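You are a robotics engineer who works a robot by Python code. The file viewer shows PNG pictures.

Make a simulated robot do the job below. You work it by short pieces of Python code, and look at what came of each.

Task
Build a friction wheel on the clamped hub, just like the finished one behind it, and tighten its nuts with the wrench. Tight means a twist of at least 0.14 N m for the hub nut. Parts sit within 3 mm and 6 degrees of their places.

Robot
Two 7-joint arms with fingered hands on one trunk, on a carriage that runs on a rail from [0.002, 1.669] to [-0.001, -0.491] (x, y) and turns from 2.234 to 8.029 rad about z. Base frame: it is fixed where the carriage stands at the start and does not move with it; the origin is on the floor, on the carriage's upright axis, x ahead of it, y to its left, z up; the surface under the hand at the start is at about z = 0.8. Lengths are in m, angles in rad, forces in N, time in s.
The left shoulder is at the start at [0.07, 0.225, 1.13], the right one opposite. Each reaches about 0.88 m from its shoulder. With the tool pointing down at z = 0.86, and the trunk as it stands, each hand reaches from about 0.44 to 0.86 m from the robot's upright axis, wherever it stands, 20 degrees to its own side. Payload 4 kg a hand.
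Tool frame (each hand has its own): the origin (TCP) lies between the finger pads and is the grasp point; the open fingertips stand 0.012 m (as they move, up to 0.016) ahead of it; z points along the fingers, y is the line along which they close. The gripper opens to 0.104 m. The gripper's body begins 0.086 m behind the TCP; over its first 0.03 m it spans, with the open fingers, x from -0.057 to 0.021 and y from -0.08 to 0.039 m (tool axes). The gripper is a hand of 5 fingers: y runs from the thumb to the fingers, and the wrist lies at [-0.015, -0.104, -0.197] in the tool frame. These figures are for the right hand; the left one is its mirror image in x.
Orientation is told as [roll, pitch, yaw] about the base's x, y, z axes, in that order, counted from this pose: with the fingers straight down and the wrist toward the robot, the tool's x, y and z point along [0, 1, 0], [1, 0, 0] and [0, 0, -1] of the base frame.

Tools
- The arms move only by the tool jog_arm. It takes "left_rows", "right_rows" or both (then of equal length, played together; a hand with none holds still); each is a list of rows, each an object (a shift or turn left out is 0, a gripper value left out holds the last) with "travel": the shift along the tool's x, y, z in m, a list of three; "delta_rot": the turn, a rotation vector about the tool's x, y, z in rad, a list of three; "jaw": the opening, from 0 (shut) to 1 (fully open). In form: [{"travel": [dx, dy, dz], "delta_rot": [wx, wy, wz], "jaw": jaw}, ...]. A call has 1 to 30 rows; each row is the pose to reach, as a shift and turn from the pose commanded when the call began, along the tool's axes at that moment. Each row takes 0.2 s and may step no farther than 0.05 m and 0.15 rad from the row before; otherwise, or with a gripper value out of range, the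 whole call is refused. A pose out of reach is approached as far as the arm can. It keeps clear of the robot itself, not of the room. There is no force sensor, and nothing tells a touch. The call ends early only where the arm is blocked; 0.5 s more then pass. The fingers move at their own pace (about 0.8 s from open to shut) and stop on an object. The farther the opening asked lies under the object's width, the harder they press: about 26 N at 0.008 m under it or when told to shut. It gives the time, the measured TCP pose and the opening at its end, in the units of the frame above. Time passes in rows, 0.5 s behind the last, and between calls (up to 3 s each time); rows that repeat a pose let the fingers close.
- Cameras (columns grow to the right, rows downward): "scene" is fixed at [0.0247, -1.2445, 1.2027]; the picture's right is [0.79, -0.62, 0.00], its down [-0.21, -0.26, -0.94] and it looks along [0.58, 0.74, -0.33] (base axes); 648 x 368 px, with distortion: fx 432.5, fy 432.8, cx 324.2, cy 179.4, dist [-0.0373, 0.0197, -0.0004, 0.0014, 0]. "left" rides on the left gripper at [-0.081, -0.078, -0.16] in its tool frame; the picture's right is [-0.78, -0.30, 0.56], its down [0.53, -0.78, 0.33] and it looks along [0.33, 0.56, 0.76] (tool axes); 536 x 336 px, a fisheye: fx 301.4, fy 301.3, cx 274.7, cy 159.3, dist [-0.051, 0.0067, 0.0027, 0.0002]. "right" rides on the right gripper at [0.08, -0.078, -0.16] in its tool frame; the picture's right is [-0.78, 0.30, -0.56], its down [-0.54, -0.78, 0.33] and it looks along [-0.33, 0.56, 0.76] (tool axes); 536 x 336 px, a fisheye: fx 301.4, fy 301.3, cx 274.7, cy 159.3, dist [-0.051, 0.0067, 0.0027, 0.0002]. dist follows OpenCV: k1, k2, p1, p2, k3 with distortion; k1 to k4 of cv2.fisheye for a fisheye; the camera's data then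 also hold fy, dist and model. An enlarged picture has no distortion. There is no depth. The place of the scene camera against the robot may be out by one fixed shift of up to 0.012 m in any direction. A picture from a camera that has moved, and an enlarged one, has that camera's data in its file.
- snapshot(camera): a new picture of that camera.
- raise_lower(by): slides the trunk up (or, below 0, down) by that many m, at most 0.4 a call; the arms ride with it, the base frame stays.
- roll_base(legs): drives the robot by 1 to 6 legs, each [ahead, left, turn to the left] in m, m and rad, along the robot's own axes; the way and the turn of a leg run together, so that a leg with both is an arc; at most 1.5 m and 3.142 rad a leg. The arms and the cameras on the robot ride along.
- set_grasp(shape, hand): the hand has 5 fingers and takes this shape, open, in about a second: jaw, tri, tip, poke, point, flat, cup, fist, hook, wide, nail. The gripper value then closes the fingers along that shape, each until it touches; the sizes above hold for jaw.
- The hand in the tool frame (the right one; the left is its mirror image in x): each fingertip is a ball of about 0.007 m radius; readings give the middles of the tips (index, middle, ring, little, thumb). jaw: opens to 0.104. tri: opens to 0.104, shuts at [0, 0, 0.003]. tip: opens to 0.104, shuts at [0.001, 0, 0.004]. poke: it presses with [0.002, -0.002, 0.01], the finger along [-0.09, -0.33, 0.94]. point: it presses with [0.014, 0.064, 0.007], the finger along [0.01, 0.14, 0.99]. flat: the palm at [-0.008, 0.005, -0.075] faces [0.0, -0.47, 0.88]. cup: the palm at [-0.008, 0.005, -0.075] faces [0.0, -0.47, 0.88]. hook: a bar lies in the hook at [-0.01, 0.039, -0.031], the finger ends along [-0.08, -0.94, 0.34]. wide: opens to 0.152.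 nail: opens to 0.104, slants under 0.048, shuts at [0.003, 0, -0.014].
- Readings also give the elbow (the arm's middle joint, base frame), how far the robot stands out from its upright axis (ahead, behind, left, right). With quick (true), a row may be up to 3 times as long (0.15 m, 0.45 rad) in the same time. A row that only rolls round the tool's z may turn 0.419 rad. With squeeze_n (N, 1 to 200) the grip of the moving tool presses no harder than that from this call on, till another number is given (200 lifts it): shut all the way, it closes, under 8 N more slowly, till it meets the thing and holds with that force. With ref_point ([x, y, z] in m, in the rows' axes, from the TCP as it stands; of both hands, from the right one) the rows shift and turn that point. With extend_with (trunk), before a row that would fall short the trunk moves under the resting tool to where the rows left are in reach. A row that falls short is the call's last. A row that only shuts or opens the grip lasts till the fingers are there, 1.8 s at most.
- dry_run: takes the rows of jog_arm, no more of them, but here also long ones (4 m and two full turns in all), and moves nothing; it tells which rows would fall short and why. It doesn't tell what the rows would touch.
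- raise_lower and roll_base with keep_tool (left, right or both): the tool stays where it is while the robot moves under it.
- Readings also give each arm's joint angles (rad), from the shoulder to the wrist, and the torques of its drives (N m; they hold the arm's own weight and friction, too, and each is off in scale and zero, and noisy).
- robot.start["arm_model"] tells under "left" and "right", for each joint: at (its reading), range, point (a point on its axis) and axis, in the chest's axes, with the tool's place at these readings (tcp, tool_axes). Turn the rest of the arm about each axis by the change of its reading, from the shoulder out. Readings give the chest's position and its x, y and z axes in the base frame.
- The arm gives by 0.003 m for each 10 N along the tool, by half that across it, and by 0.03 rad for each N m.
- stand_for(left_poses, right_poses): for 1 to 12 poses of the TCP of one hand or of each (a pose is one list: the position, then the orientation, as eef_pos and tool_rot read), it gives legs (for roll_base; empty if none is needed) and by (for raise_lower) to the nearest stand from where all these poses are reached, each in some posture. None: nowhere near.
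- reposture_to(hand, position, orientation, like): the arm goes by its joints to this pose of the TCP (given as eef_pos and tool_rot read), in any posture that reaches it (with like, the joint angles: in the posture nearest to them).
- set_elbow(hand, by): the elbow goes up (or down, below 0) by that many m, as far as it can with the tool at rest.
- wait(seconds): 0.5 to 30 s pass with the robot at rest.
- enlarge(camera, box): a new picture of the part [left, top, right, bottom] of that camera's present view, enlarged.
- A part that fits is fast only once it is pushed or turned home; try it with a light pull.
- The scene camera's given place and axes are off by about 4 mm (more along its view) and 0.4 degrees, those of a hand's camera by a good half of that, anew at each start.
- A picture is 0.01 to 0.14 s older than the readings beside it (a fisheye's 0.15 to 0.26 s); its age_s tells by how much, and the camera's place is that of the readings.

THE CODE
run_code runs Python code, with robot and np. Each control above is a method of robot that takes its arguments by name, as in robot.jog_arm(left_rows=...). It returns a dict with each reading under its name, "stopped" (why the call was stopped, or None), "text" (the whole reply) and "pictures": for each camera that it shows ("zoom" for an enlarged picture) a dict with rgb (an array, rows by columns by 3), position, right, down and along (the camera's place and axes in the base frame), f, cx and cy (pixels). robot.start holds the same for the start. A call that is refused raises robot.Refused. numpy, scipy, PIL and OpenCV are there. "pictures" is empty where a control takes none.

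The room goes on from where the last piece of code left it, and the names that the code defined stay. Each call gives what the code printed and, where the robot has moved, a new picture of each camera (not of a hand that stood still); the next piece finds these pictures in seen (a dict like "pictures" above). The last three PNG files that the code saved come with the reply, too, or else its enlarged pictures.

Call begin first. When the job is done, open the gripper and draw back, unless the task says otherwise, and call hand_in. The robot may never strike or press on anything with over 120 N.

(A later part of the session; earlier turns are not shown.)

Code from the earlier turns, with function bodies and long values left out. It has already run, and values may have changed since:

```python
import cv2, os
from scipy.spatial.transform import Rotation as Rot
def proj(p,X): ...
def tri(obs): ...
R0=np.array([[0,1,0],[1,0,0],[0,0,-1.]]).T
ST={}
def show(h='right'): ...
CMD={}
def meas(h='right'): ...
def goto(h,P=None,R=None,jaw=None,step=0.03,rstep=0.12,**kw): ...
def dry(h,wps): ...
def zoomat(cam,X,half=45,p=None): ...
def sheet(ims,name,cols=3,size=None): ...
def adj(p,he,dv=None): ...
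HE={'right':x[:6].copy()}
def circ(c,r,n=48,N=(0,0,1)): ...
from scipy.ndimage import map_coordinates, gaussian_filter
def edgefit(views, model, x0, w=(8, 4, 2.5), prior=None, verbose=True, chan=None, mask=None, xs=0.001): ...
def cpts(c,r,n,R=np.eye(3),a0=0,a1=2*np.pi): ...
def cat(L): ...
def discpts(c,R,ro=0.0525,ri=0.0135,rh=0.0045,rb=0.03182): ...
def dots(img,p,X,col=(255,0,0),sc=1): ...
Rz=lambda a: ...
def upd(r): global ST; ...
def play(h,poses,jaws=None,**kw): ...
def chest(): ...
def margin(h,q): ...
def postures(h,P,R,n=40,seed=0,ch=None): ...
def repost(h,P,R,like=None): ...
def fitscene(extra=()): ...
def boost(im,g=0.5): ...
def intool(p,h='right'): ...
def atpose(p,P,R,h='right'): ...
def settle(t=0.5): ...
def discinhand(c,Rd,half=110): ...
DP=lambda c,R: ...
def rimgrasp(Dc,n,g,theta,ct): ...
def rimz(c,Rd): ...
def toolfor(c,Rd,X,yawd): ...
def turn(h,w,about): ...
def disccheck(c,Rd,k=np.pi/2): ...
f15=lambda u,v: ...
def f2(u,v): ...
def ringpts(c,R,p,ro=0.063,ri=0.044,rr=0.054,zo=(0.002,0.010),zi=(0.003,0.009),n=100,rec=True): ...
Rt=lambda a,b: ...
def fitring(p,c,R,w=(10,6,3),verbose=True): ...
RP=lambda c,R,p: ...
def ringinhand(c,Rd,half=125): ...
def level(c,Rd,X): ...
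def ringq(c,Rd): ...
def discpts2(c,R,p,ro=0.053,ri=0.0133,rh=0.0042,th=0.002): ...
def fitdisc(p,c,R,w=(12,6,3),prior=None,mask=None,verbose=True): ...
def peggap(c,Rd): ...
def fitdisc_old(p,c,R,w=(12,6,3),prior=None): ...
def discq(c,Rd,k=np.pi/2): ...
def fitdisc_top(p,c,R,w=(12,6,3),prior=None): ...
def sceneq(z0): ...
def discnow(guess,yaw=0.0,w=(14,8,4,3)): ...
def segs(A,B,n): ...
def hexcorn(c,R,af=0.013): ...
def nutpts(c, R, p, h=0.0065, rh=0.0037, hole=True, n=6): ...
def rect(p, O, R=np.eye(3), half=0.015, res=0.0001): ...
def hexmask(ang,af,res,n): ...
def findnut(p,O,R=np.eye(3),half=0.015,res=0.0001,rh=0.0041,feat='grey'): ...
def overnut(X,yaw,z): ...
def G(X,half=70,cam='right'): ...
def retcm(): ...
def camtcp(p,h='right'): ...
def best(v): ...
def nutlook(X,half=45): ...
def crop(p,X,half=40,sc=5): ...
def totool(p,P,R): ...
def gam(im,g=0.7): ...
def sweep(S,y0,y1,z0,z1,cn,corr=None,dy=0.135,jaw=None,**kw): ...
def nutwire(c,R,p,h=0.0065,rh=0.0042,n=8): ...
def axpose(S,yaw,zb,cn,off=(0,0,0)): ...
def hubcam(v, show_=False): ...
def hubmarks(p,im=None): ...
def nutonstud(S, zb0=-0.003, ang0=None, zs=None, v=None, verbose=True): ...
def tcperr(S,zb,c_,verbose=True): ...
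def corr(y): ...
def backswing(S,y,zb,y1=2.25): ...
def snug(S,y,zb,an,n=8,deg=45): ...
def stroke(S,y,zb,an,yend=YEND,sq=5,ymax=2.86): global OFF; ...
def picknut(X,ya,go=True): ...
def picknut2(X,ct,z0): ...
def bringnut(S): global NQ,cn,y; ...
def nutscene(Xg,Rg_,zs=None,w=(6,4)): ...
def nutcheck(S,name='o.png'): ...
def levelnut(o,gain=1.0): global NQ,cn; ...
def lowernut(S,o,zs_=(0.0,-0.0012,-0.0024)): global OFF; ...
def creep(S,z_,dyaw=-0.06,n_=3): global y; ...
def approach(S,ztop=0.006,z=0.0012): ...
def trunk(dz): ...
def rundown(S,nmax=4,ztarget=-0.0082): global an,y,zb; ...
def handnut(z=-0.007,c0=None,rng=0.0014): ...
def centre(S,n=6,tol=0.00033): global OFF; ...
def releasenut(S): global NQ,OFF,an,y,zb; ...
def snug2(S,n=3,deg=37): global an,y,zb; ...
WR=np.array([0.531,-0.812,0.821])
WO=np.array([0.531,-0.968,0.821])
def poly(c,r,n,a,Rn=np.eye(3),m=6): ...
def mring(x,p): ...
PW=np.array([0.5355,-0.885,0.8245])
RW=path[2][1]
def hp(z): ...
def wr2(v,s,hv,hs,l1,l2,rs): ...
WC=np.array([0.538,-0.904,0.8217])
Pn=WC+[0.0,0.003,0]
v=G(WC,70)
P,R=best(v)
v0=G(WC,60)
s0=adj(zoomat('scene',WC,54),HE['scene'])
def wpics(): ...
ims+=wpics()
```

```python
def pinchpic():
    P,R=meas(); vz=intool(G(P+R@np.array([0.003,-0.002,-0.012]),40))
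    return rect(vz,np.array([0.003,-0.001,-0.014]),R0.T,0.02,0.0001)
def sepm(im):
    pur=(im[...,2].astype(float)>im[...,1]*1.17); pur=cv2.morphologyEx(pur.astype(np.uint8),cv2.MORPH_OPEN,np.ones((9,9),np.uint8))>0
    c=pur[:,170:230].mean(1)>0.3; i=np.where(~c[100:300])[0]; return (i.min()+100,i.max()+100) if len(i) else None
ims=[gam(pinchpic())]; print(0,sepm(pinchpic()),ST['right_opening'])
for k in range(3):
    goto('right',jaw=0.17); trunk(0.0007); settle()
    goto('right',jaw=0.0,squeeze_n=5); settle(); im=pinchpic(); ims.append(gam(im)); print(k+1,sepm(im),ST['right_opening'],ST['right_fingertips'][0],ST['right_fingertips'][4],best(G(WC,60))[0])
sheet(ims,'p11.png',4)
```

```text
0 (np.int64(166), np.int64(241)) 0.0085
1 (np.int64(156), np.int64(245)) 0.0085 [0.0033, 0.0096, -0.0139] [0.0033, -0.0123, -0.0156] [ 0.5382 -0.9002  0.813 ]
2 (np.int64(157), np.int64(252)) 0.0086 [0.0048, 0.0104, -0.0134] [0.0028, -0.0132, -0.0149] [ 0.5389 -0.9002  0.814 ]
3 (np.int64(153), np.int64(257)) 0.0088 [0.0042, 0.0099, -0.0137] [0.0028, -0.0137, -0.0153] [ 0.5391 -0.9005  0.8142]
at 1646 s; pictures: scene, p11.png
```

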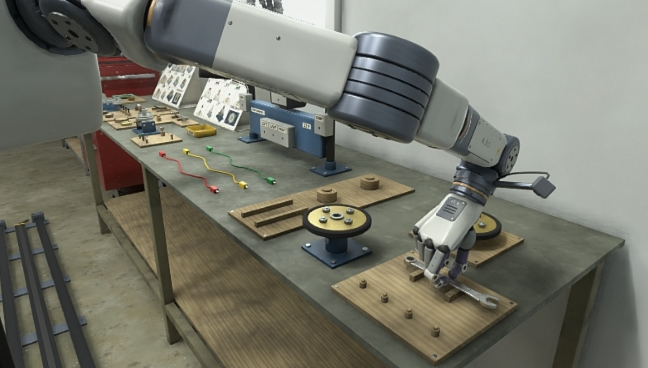

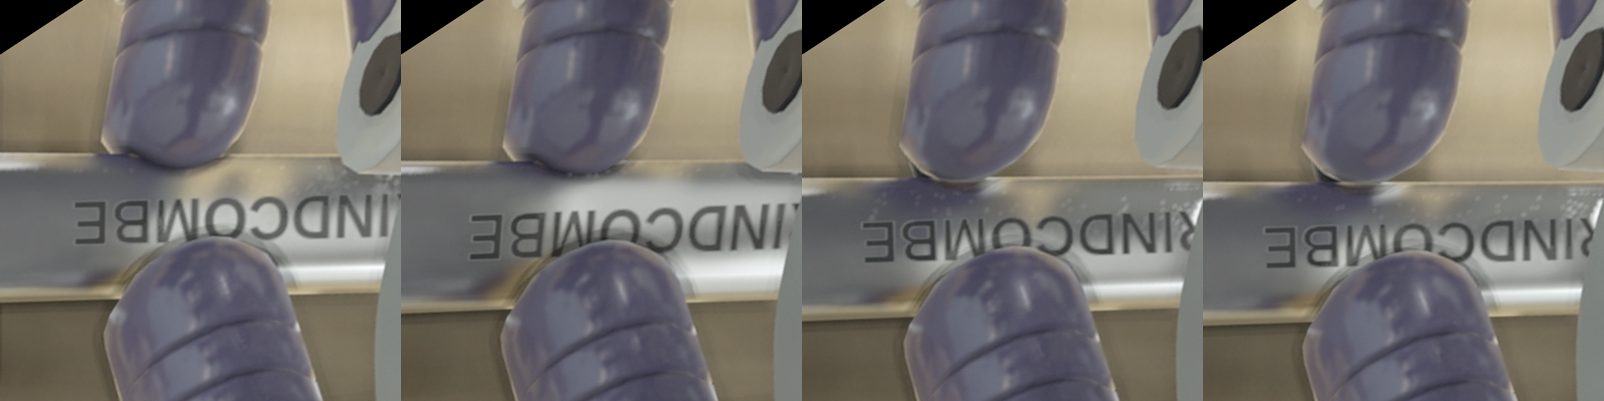

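```python
goto('right',jaw=0.17); trunk(-0.0011); settle()
goto('right',jaw=0.0,squeeze_n=5); settle(); ims=[gam(pinchpic())]; print(ST['right_opening'])
goto('right',jaw=0.0,squeeze_n=9); settle(); ims.append(gam(pinchpic())); print(ST['right_opening'])
vb0=G(WC+[0,-0.04,0],110); PG=best(vb0); print(PG[0])
trunk(0.008); settle(); ims.append(gam(pinchpic())); print(ST['right_opening'])
vb=G(WC+[0,-0.04,0.008],110); s=adj(zoomat('scene',WC,75),HE['scene'])
sheet(ims,'p12.png',3); sheet([gam(vb0['rgb']),gam(vb['rgb']),gam(s['rgb'])],'p13.png',3)
```

```text
0.0081
0.0075
[ 0.5387 -0.9011  0.8135]
0.0061
at 1653 s; pictures: scene, right, left, p12.png, p13.png
```

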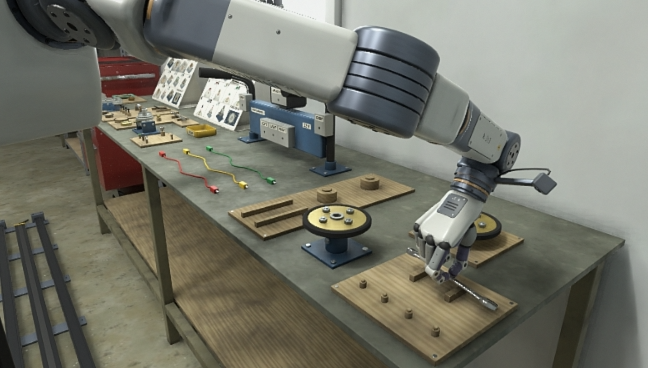

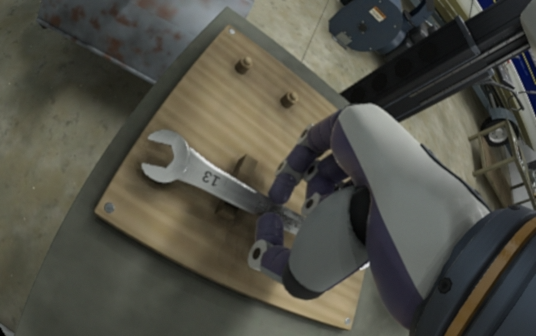

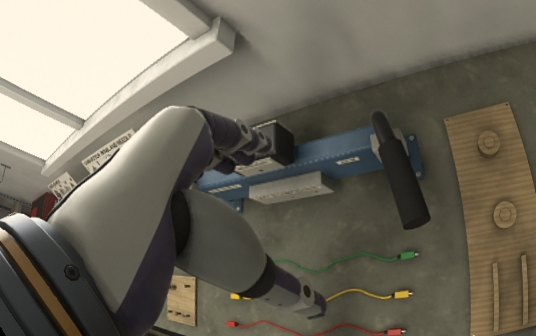

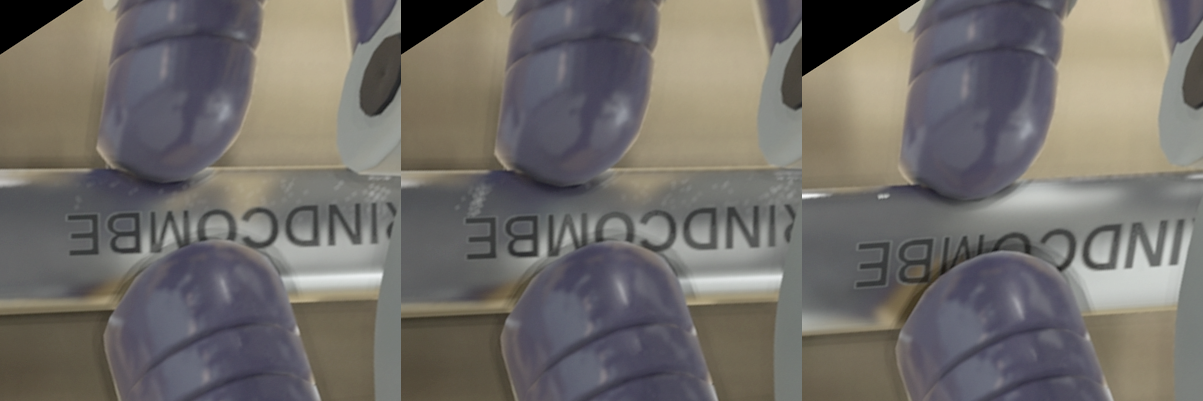

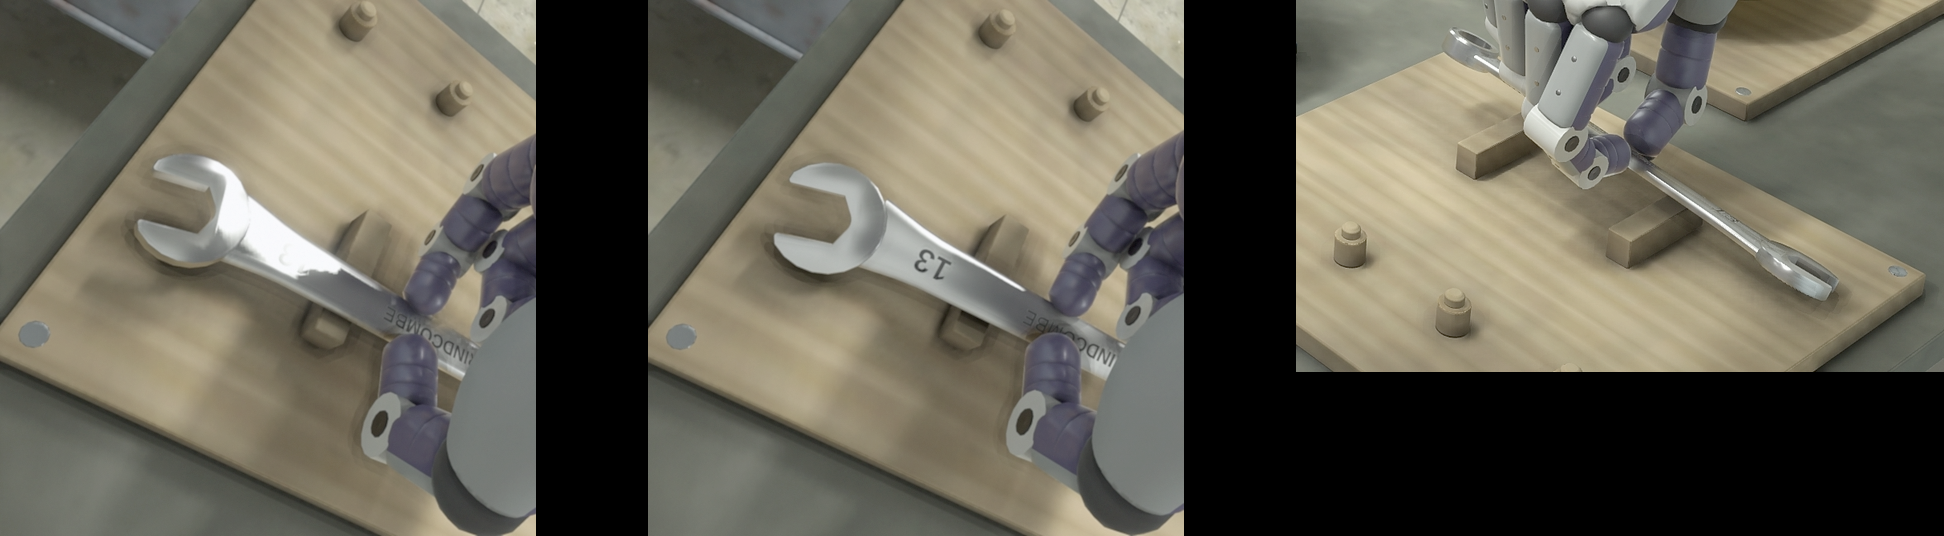

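```python
trunk(-0.0075); settle(); goto('right',jaw=0.1); goto('right',jaw=0.15); goto('right',jaw=0.24); settle()
trunk(0.025); settle(); goto('right',CMD['right'][0]+[0,0,0.02],step=0.01); settle(); show(); print(ST['chest position'])
def wlook(name):
    v=G((WR+WO)/2+[0,-0.01,0],120); im=rect(v,np.array([0.5355,-0.9,0.822]),np.eye(3),0.1,0.00025); zs=adj(zoomat('scene',PW+[0,0,0.01],75),HE['scene'])
    sheet([gam(im),gam(zs['rgb'])],name,2); return v,zs
v,zs=wlook('p14.png')
```

```text
right pos [0.5387, -0.9014, 0.8572] rot [0.0, 0.004, -3.139] open 0.0247 q [0.771, 1.257, -1.105, 1.145, 1.62, -1.831, -2.93] t 1660.4
[-0.0006, -0.4857, 1.2544]
at 1660 s; pictures: scene, right, left, p14.png
```

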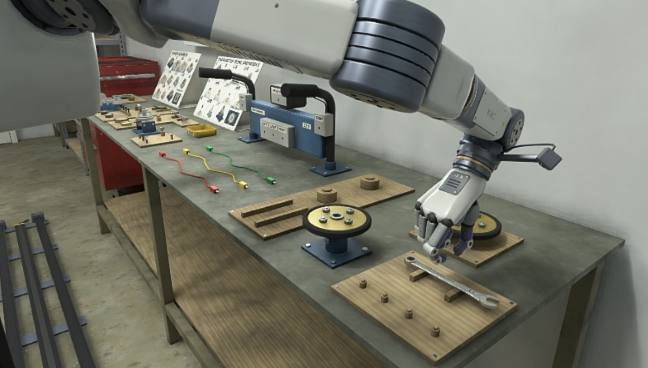

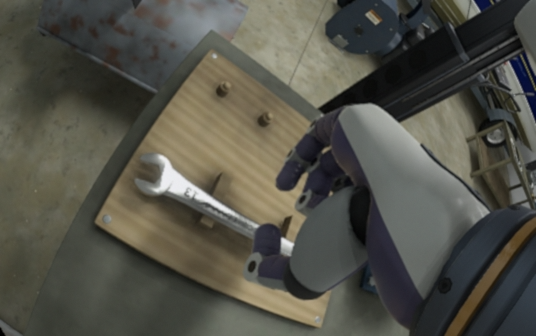

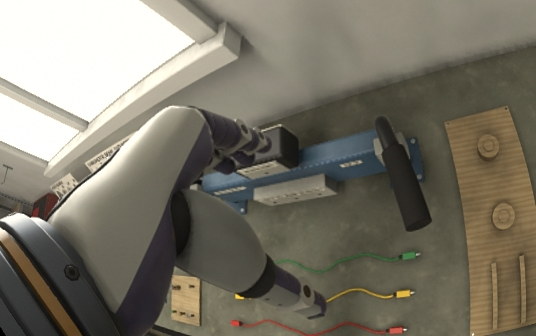

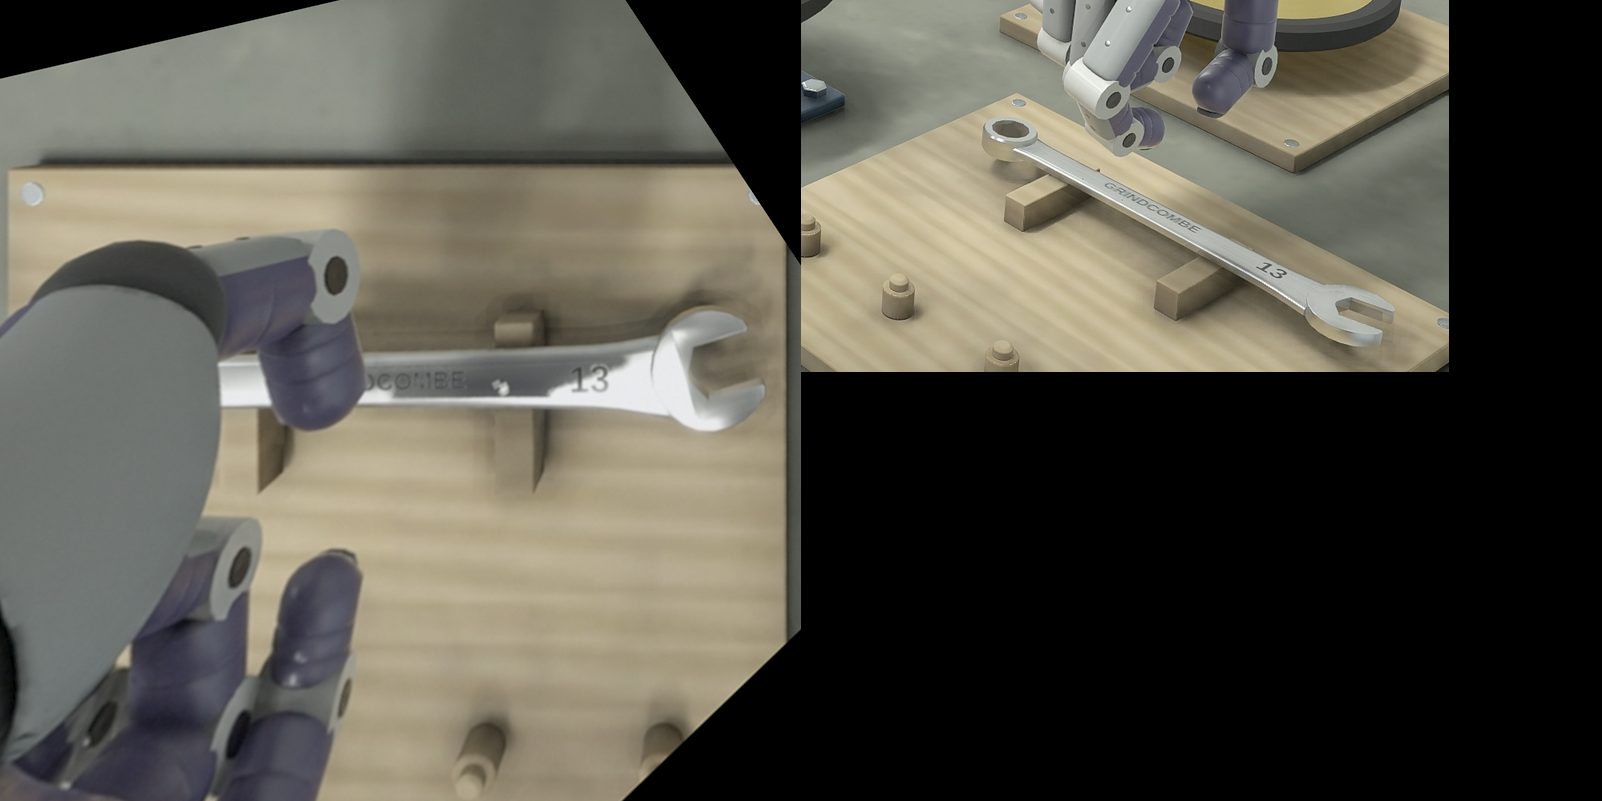

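```python
trunk(-0.025); goto('right',CMD['right'][0]+[0,0,0.02],step=0.01)
upd(robot.set_grasp(shape='tri',hand='right')); goto('right',jaw=0.3)
RG=RW@Rot.from_rotvec([-0.06,0,0]).as_matrix(); Pg=np.array([0.5402,-0.902,0.8232])
print(dry('right',[(Pg+[0,0,0.02],RG),(Pg,RG)]).split('\n')[0])
goto('right',Pg+[0,0,0.02],RG,step=0.012); goto('right',Pg+[0,0,0.003],RG,step=0.006); settle(); P,R=best(G(Pg,70)); print(P)
goto('right',CMD['right'][0]+Pg-P,step=0.003,jaw=0.19); settle(); P,R=best(G(Pg,70)); print(P,ST['right_fingertips'])
if abs(Pg[2]-P[2])>0.0005: trunk(Pg[2]-P[2]); settle()
v0=G(Pg,55); P,R=best(v0); print(P); s0=adj(zoomat('scene',Pg,54),HE['scene'])
tips=np.array([P+R@np.array(t) for t in np.array(ST['right_fingertips'])[[0,1,4]]]); print(tips)
hl=np.array([[0.5402+s,yy,zz] for s in (-0.0065,0.0065) for zz in (0.818,0.822) for yy in np.arange(-0.94,-0.85,0.002)])
sc=crop(s0,Pg,100,3)
sheet([dots(dots(gam(v0['rgb']),v0,tips),v0,hl,(0,0,255)),dots(dots(gam(sc['rgb']),sc,tips),sc,hl,(0,0,255))],'p15.png',2)
```

```text
every row is in reach
[ 0.5386 -0.9011  0.8265]
[ 0.5396 -0.9037  0.8241] [[0.0076, 0.0171, 0.0039], [-0.0094, 0.0176, 0.004], [-0.0251, -0.0067, -0.0546], [-0.0358, -0.0086, -0.0624], [0.0003, -0.0181, 0.0023]]
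[ 0.5391 -0.9026  0.823 ]
[[ 0.5218 -0.9102  0.8201]
 [ 0.5213 -0.8932  0.82  ]
 [ 0.5571 -0.9029  0.8197]]
at 1670 s; pictures: scene, right, left, p15.png
```

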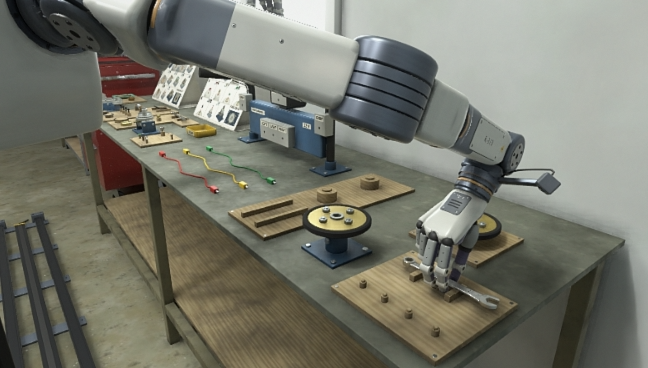

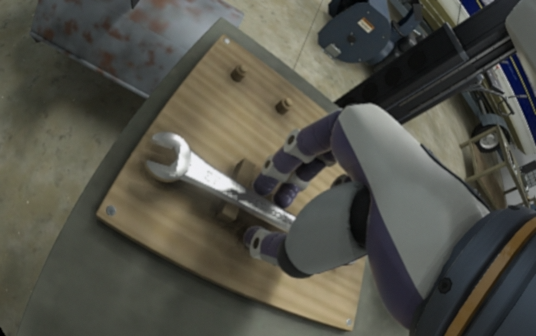

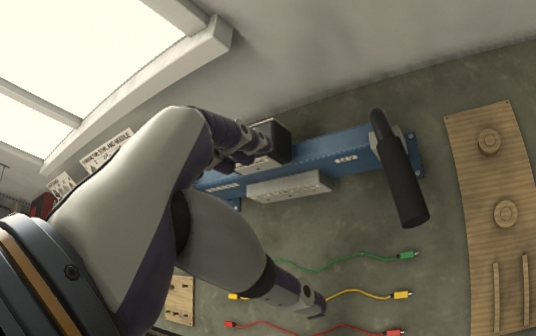

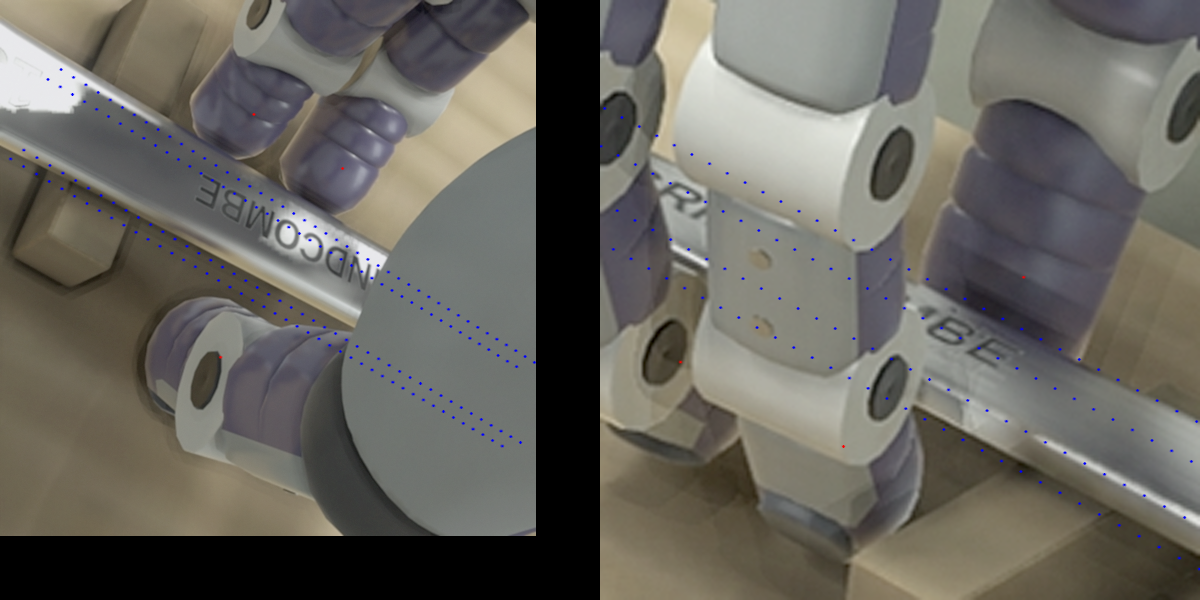

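```python
trunk(0.015); settle()
v=G(Pg+[0,0,0.005],48); s0=adj(zoomat('scene',Pg,54),HE['scene']); sc=crop(s0,Pg+[0,-0.003,0.006],110,4)
from PIL import Image
a=cv2.resize(gam(v['rgb']),None,fx=880/536,fy=880/536,interpolation=cv2.INTER_CUBIC)
sheet([a,gam(sc['rgb'])],'p16.png',2); print(best(v)[0],camtcp(v)[0],ST['right_fingertips'])
```

```text
[ 0.5408 -0.9027  0.8383] [ 0.5398 -0.9024  0.8377] [[0.0076, 0.0171, 0.0039], [-0.0094, 0.0176, 0.004], [-0.0251, -0.0067, -0.0546], [-0.0358, -0.0086, -0.0624], [0.0003, -0.0181, 0.0023]]
at 1672 s; pictures: scene, right, left, p16.png
```

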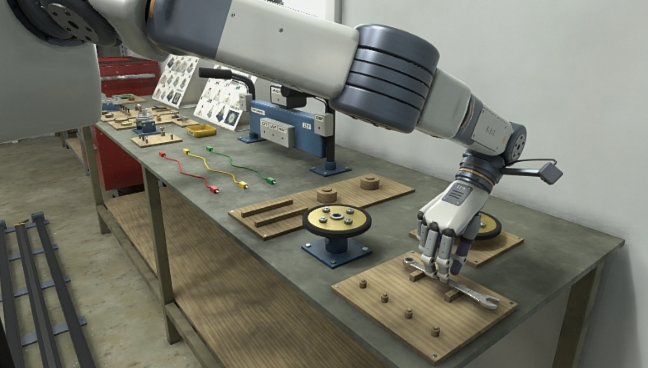

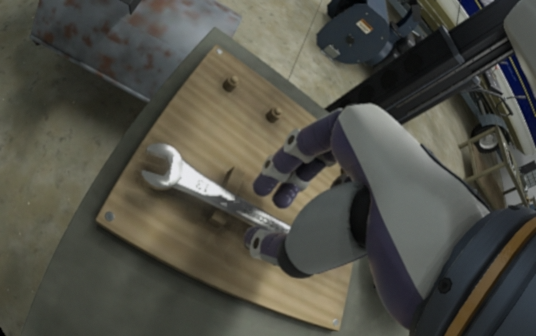

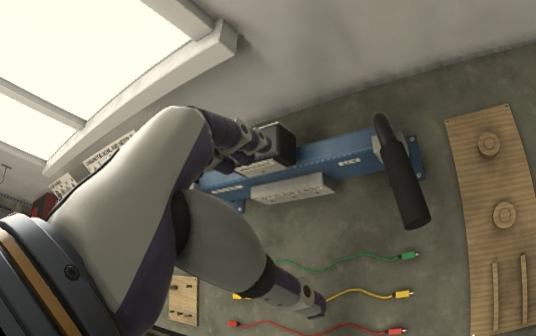

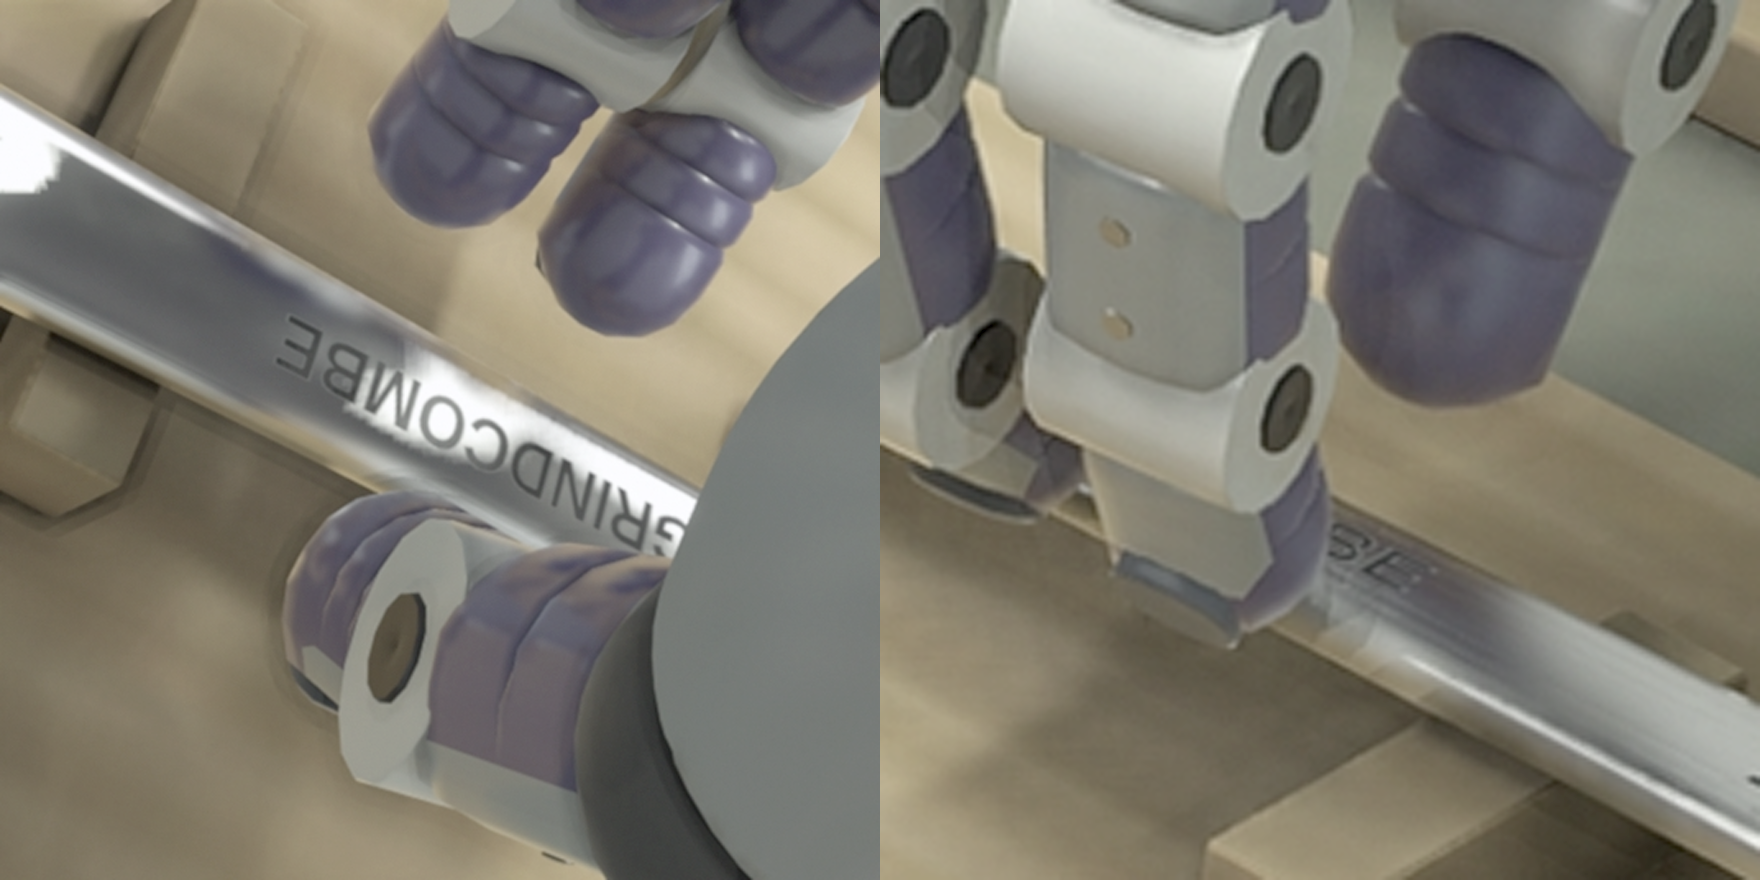

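```python
k=536/880
for nm,a_,b_ in [('E',(299,346),(520,569)),('B',(345,368),(465,543)),('blk',(305,22),(327,848)),('index',(458,139),(341,521)),('thumb',(388,595),(566,289))]:
    X,e=tri([(v,(a_[0]*k,a_[1]*k)),(sc,b_)]); print(nm,X.round(4),e)
P,R=best(v); print(np.array([P+R@np.array(t) for t in np.array(ST['right_fingertips'])[[0,1,4]]]))
```

```text
E [ 0.54   -0.9131  0.8231] [0.0009, 0.0009]
B [ 0.5397 -0.9089  0.8231] [0.0009, 0.0009]
blk [ 0.5109 -0.9208  0.818 ] [0.0011, 0.0011]
index [ 0.5225 -0.9108  0.8326] [0.0006, 0.0006]
thumb [ 0.5578 -0.9029  0.832 ] [0.0015, 0.0015]
[[ 0.5235 -0.9103  0.8354]
 [ 0.523  -0.8933  0.8352]
 [ 0.5587 -0.903   0.8349]]
at 1672 s; pictures: none, as the robot has not moved
```

```python
trunk(-0.0135); settle(); print(best(G(Pg,55))[0])
def gpics():
    P,R=meas(); v=G(P+R@np.array([0.045,0,0.003]),110); s=adj(zoomat('scene',P+R@np.array([0.01,0,0]),75),HE['scene']); t=np.array(ST['right_fingertips'])[[0,1,4]]*1000
    print('open',ST['right_opening'],t.round(1).tolist())
    return [gam(v['rgb'])[80:452],gam(s['rgb'])]
goto('right',jaw=0.15); settle(); ims=gpics()
goto('right',jaw=0.0,squeeze_n=4); settle(); ims+=gpics(); PG=best(G(Pg,55)); print(PG[0])
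sheet(ims,'p17.png',2)
```

```text
[ 0.54   -0.9038  0.825 ]
open 0.0168 [[8.9, 15.7, 4.1], [-9.5, 15.1, 4.1], [0.0, -16.1, 3.4]]
open 0.0097 [[8.8, 11.5, 3.3], [-8.8, 11.3, 4.2], [-0.6, -13.2, 2.9]]
[ 0.5403 -0.9031  0.8252]
at 1676 s; pictures: scene, right, left, p17.png
```

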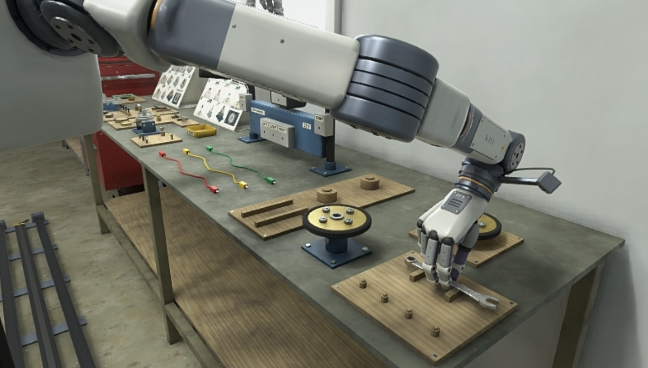

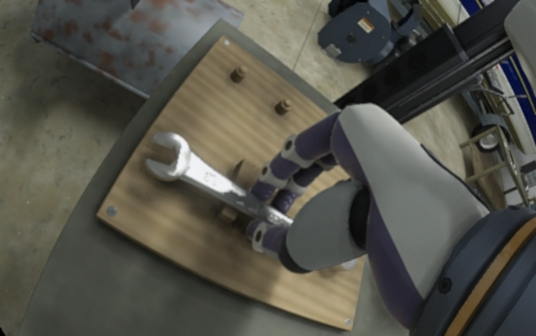

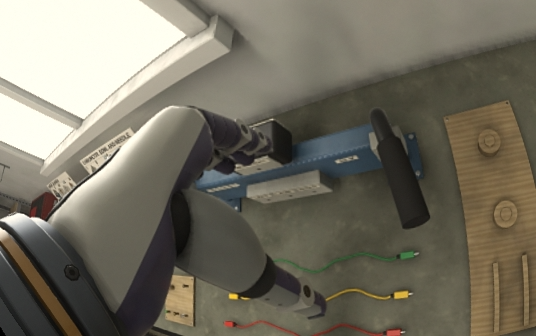

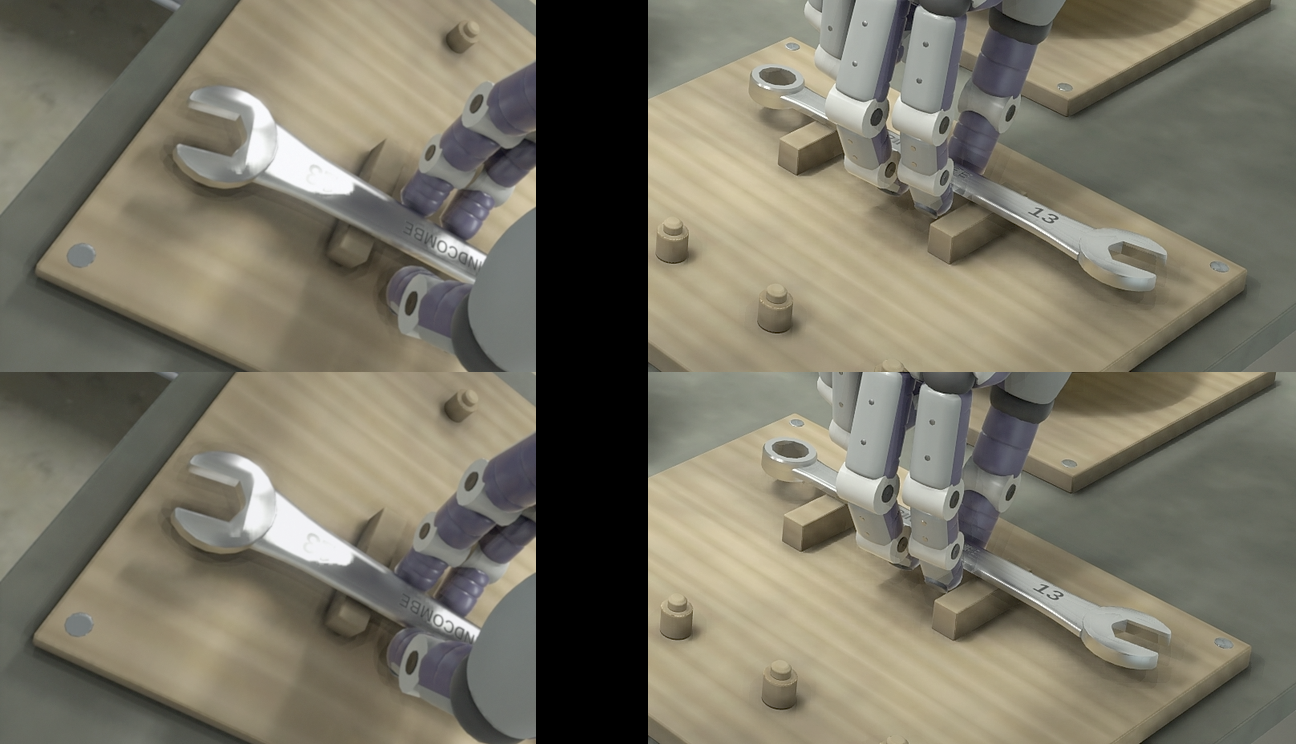

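```python
cw=lambda c,r,z=0:np.array([(c-290)*1e-4,(249.4-r)*1e-4,z])
OUT=[(362,155),(347,132),(312,117),(273,108),(230,112),(190,126),(157,150),(134,185),(125,225),(125,265),(135,315),(160,355),(195,385),(235,400),(280,401),(325,388),(365,365),(392,335),(404,312)]
JAW=[(360,161),(228,199),(216,258),(221,278),(266,322),(400,291)]
def polyl(pts,z=0,m=4): return [segs(cw(*pts[i],z),cw(*pts[i+1],z),m) for i in range(len(pts)-1)]
WM=cat(polyl(OUT,0,3)+polyl(JAW[:2],0,14)+polyl(JAW[1:5],0,5)+polyl(JAW[4:],0,14))
HL=lambda s:segs(np.array([-0.075,-0.0026+s*0.0065,-0.002]),np.array([-0.045,-0.0026+s*0.0068,-0.002]),14)
WH=cat([HL(1),HL(-1)])
WRG=cpts(np.array([-0.1522,-0.0022,0.001]),0.0101,40); WRG=cat([WRG,cpts(np.array([-0.1522,-0.0022,0.001]),0.0073,30)])
def wmodel(c,Rw,p,ring=True):
    L=[WM,WH]+([WRG] if (ring and p['f']>2400 and p['position'][0]<0.1) else [])
    X,Xn=cat(L); return c+X@Rw.T,c+Xn@Rw.T
def notpurple(p,uv):
    im=p['rgb']; c=im[np.clip(uv[:,1].round().astype(int),0,im.shape[0]-1),np.clip(uv[:,0].round().astype(int),0,im.shape[1]-1)].astype(float); return ~(c[:,2]>c[:,1]*1.17)
def fitw(views,c0,R0_,w=(8,5,3,2),ring=True):
    m=lambda x,p:wmodel(x[:3]+(x[6:9] if p is not views[0] else 0),Rot.from_rotvec(x[3:6]).as_matrix()@R0_,p,ring)
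    x=edgefit(views,m,np.r_[c0,0,0,0,0,0,0],w=w,verbose=False,mask=notpurple,prior=lambda x:np.r_[x[6:9]/0.0003,x[3:6]/0.3],xs=[1e-3]*3+[0.02]*3+[1e-3]*3)
    return x[:3],Rot.from_rotvec(x[3:6]).as_matrix()@R0_,[dots(gam(p['rgb']),p,m(x,p)[0]) for p in views],x[6:9]
def wdesc(c,Rw): return 'c %s yaw %.1f pitch(head up) %.1f roll(+Y up) %.1f'%(c.round(4),np.degrees(np.arctan2(Rw[1,0],Rw[0,0])),np.degrees(np.arcsin(Rw[2,0])),np.degrees(np.arcsin(Rw[2,1])))
def wviews(c,Rw): return [G(c-Rw[:,0]*0.03,90),adj(zoomat('scene',c-Rw[:,0]*0.072,62),HE['scene'])]
c=np.array([0.5445,-0.9785,0.8237]); Rw=Rz(np.radians(-89))
vs=wviews(c,Rw); print(vs[1]['f'])
c,Rw,ims,d=fitw(vs,c,Rw,w=(16,10,5,3,2)); print(wdesc(c,Rw),d); sheet(ims,'p18.png',2)
```

```text
2235.8
c [ 0.5452 -0.9787  0.8261] yaw -90.7 pitch(head up) -0.2 roll(+Y up) -1.8 [-0.0056  0.0001  0.    ]
at 1676 s; pictures: p18.png
```

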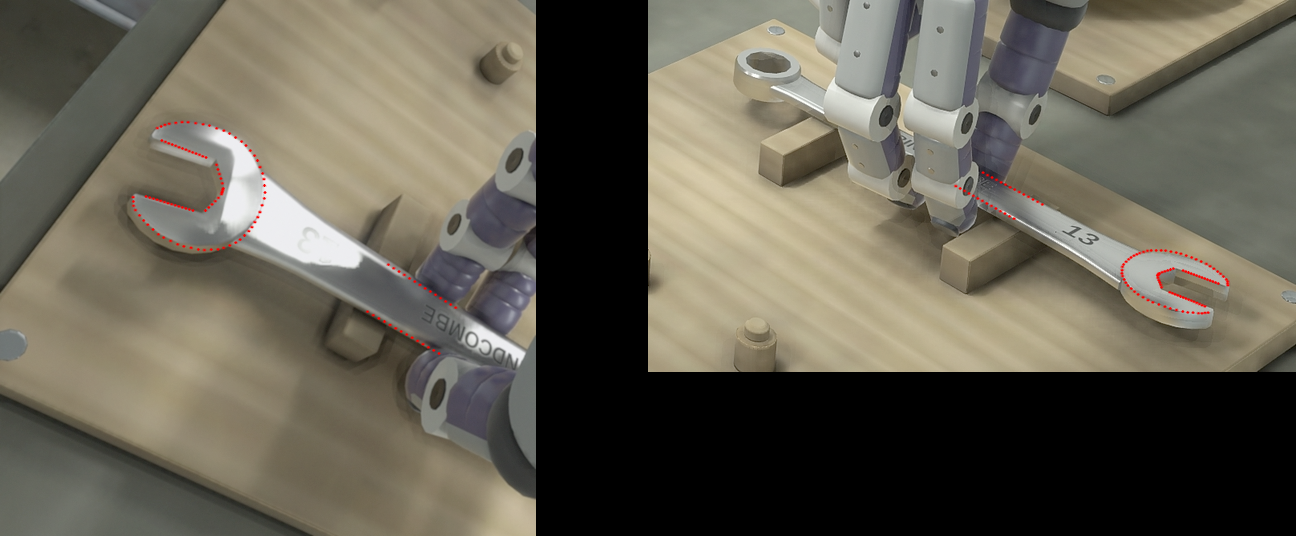

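```python
def wmodel(c,Rw,p,ring=True):
    L=[WM,WH]+([WRG] if (ring and p['position'][0]<0.1) else [])
    X,Xn=cat(L); return c+X@Rw.T,c+Xn@Rw.T
def fitw(views,c0,R0_,w=(8,5,3,2),ring=True):
    sk=np.cross(c0-views[0]['position'],c0-views[-1]['position']); sk=sk/np.linalg.norm(sk) if len(views)>1 else np.zeros(3)
    m=lambda x,p:wmodel(x[:3]+(x[6]*sk if p is not views[0] else 0),Rot.from_rotvec(x[3:6]).as_matrix()@R0_,p,ring)
    x=edgefit(views,m,np.r_[c0,0,0,0,0],w=w,verbose=False,mask=notpurple,prior=lambda x:np.r_[x[6]/0.003,x[3:6]/0.3],xs=[1e-3]*3+[0.02]*3+[1e-3])
    return x[:3],Rot.from_rotvec(x[3:6]).as_matrix()@R0_,[dots(gam(p['rgb']),p,m(x,p)[0]) for p in views],x[6]
c,Rw,ims,d=fitw(vs,np.array([0.543,-0.9785,0.8237]),Rz(np.radians(-90)),w=(12,8,5,3,2)); print(wdesc(c,Rw),d)
def intoolw(c,Rw,v):
    P,R=camtcp(v); return R.T@(c-P),R.T@Rw
CT,RT=intoolw(c,Rw,vs[0]); CT0,RT0=CT.copy(),RT.copy(); W0=(c.copy(),Rw.copy()); print(CT)
def wtrack(w=(12,8,5,3,2),ring=True):
    global CT,RT,c,Rw,vs
    P,R=meas(); vs=wviews(P+R@CT,R@RT); P,R=camtcp(vs[0])
    c,Rw,ims,d=fitw(vs,P+R@CT,R@RT,w=w,ring=ring); CT,RT=intoolw(c,Rw,vs[0]); print(wdesc(c,Rw),'skew %.1f'%(d*1000),'in tool',(CT*1000).round(1),np.degrees(Rot.from_matrix(RT0.T@RT).as_rotvec()).round(1),'open',ST['right_opening'])
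    return [ims[0][80:452],ims[1]]
ims=[ims[0][80:452],ims[1]]
trunk(0.006); settle(); ims+=wtrack(); sheet(ims,'p19.png',2)
```

```text
c [ 0.5437 -0.9788  0.8232] yaw -90.4 pitch(head up) 0.0 roll(+Y up) -2.2 -0.001817962745445892
[ 0.0762 -0.0036  0.002 ]
c [ 0.5464 -0.9798  0.8289] yaw -88.4 pitch(head up) 0.6 roll(+Y up) -0.5 skew 1.6 in tool [76.1 -6.5  2.1] [ 1.7 -0.7  2. ] open 0.0097
at 1677 s; pictures: scene, right, left, p19.png
```

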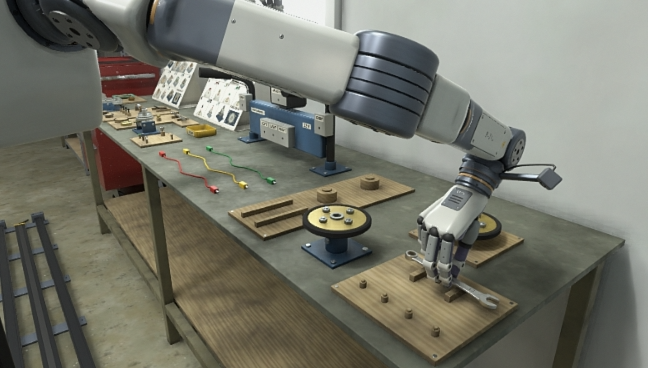

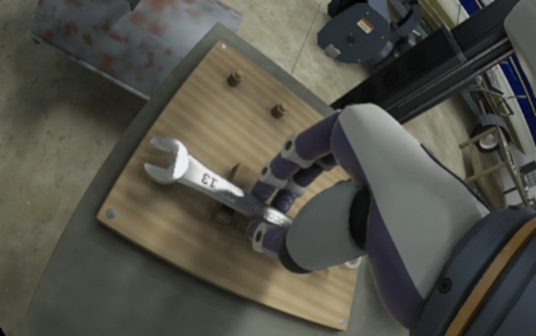

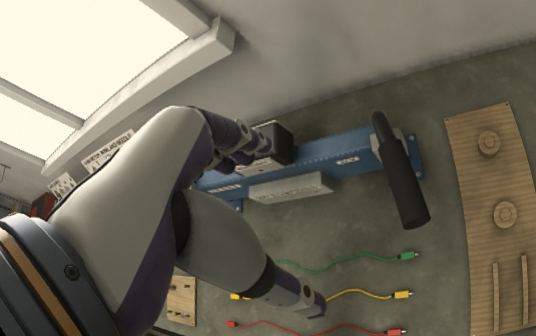

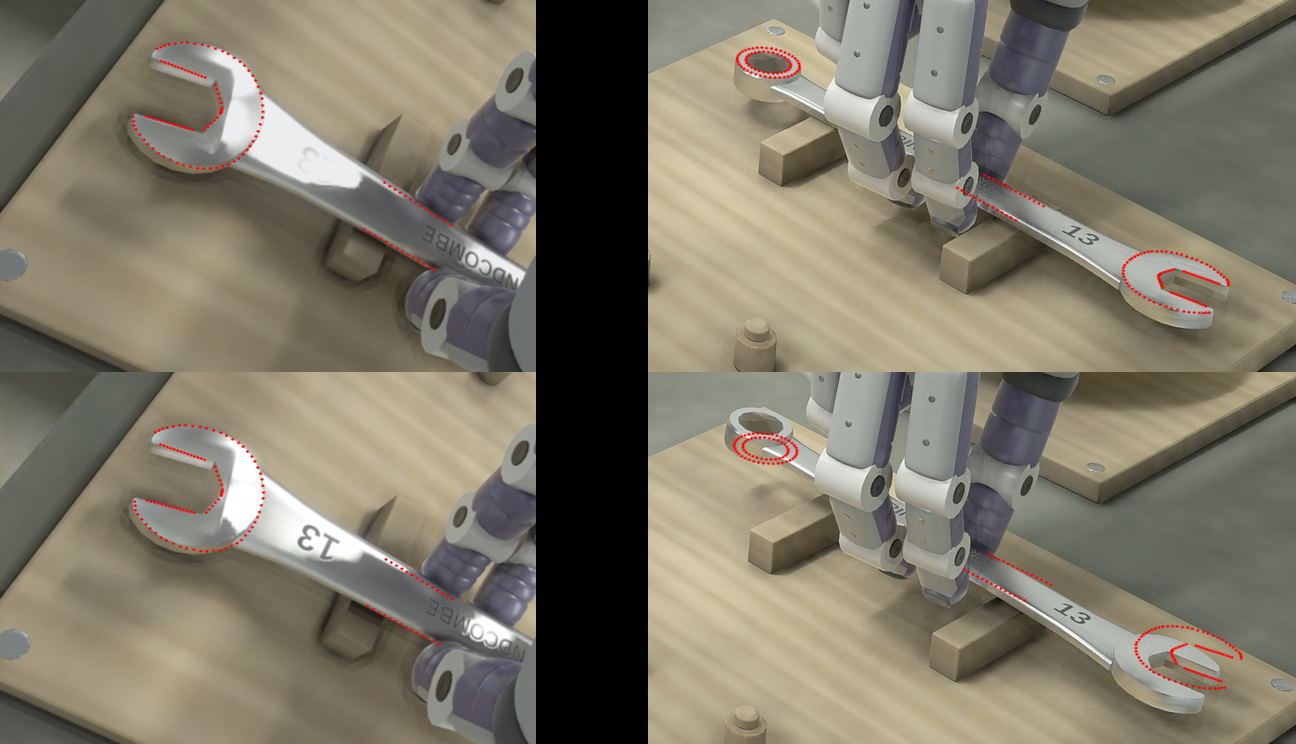

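```python
def coarse(views,c,Rw,rp=8,ry=4,rr=8,ring=True):
    piv=c+Rw@np.array([-0.076,-0.0026,-0.003]); G_=[]
    for p in views:
        im=gaussian_filter(p['rgb'].astype(float),(2,2,0)); G_.append(np.gradient(im,axis=(0,1)))
    def score(c2,R2):
        s=0
        for p,(gy,gx) in zip(views,G_):
            X,Xn=wmodel(c2,R2,p,ring); uv=proj(p,X); t=proj(p,Xn)-uv; t/=np.linalg.norm(t,axis=1,keepdims=True)+1e-9
            H_,W_=gx.shape[:2]; sh=np.arange(-6,7,2)
            i=np.clip(uv[:,1].round().astype(int)[None,None]+sh[:,None,None],0,H_-1); j=np.clip(uv[:,0].round().astype(int)[None,None]+sh[None,:,None],0,W_-1); i,j=np.broadcast_arrays(i,j)
            g=np.linalg.norm(gx[i,j]*t[:,1:2]-gy[i,j]*t[:,0:1],axis=-1); s+=np.sqrt(np.minimum(g,10)).mean(-1).max()
        return s
    bst=[]
    for a in np.arange(-rp,rp+.1,1.0):
        for b in np.arange(-ry,ry+.1,1.0):
            for r_ in ([-rr,0,rr] if rr else [0]):
                Q=Rw@Rot.from_rotvec(np.radians([r_,a,b])).as_matrix()@Rw.T; c2=piv+Q@(c-piv); bst.append((score(c2,Q@Rw),a,b,r_,c2,Q@Rw))
    b=max(bst,key=lambda t:t[0]); return b[4],b[5]
def wtrack(w=(8,5,3,2),ring=True,rp=4,ry=3,rr=0):
    global CT,RT,c,Rw,vs
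    P,R=meas(); vs=wviews(P+R@CT,R@RT); P,R=camtcp(vs[0])
    c,Rw=coarse(vs,P+R@CT,R@RT,rp,ry,rr,ring)
    c,Rw,ims,d=fitw(vs,c,Rw,w=w,ring=ring); CT,RT=intoolw(c,Rw,vs[0]); print(wdesc(c,Rw),'skew %.1f'%(d*1000),'in tool',(CT*1000).round(1),np.degrees(Rot.from_matrix(RT0.T@RT).as_rotvec()).round(1),'open',ST['right_opening'])
    return [ims[0][80:452],ims[1]]
CT,RT=CT0.copy(),RT0.copy()
ims=wtrack(rp=8,ry=4,rr=8); settle(5); ims+=wtrack(); sheet(ims,'p20.png',2)
```

```text
c [ 0.5441 -0.9798  0.8244] yaw -90.3 pitch(head up) -3.4 roll(+Y up) -3.1 skew -2.7 in tool [76.  -4.4  6.7] [-0.9  3.4  0.3] open 0.0097
c [ 0.544  -0.9799  0.8251] yaw -90.3 pitch(head up) -2.8 roll(+Y up) -2.4 skew -2.8 in tool [76.3 -4.4  6.1] [-0.2  2.8  0.3] open 0.0096
at 1682 s; pictures: scene, p20.png
```

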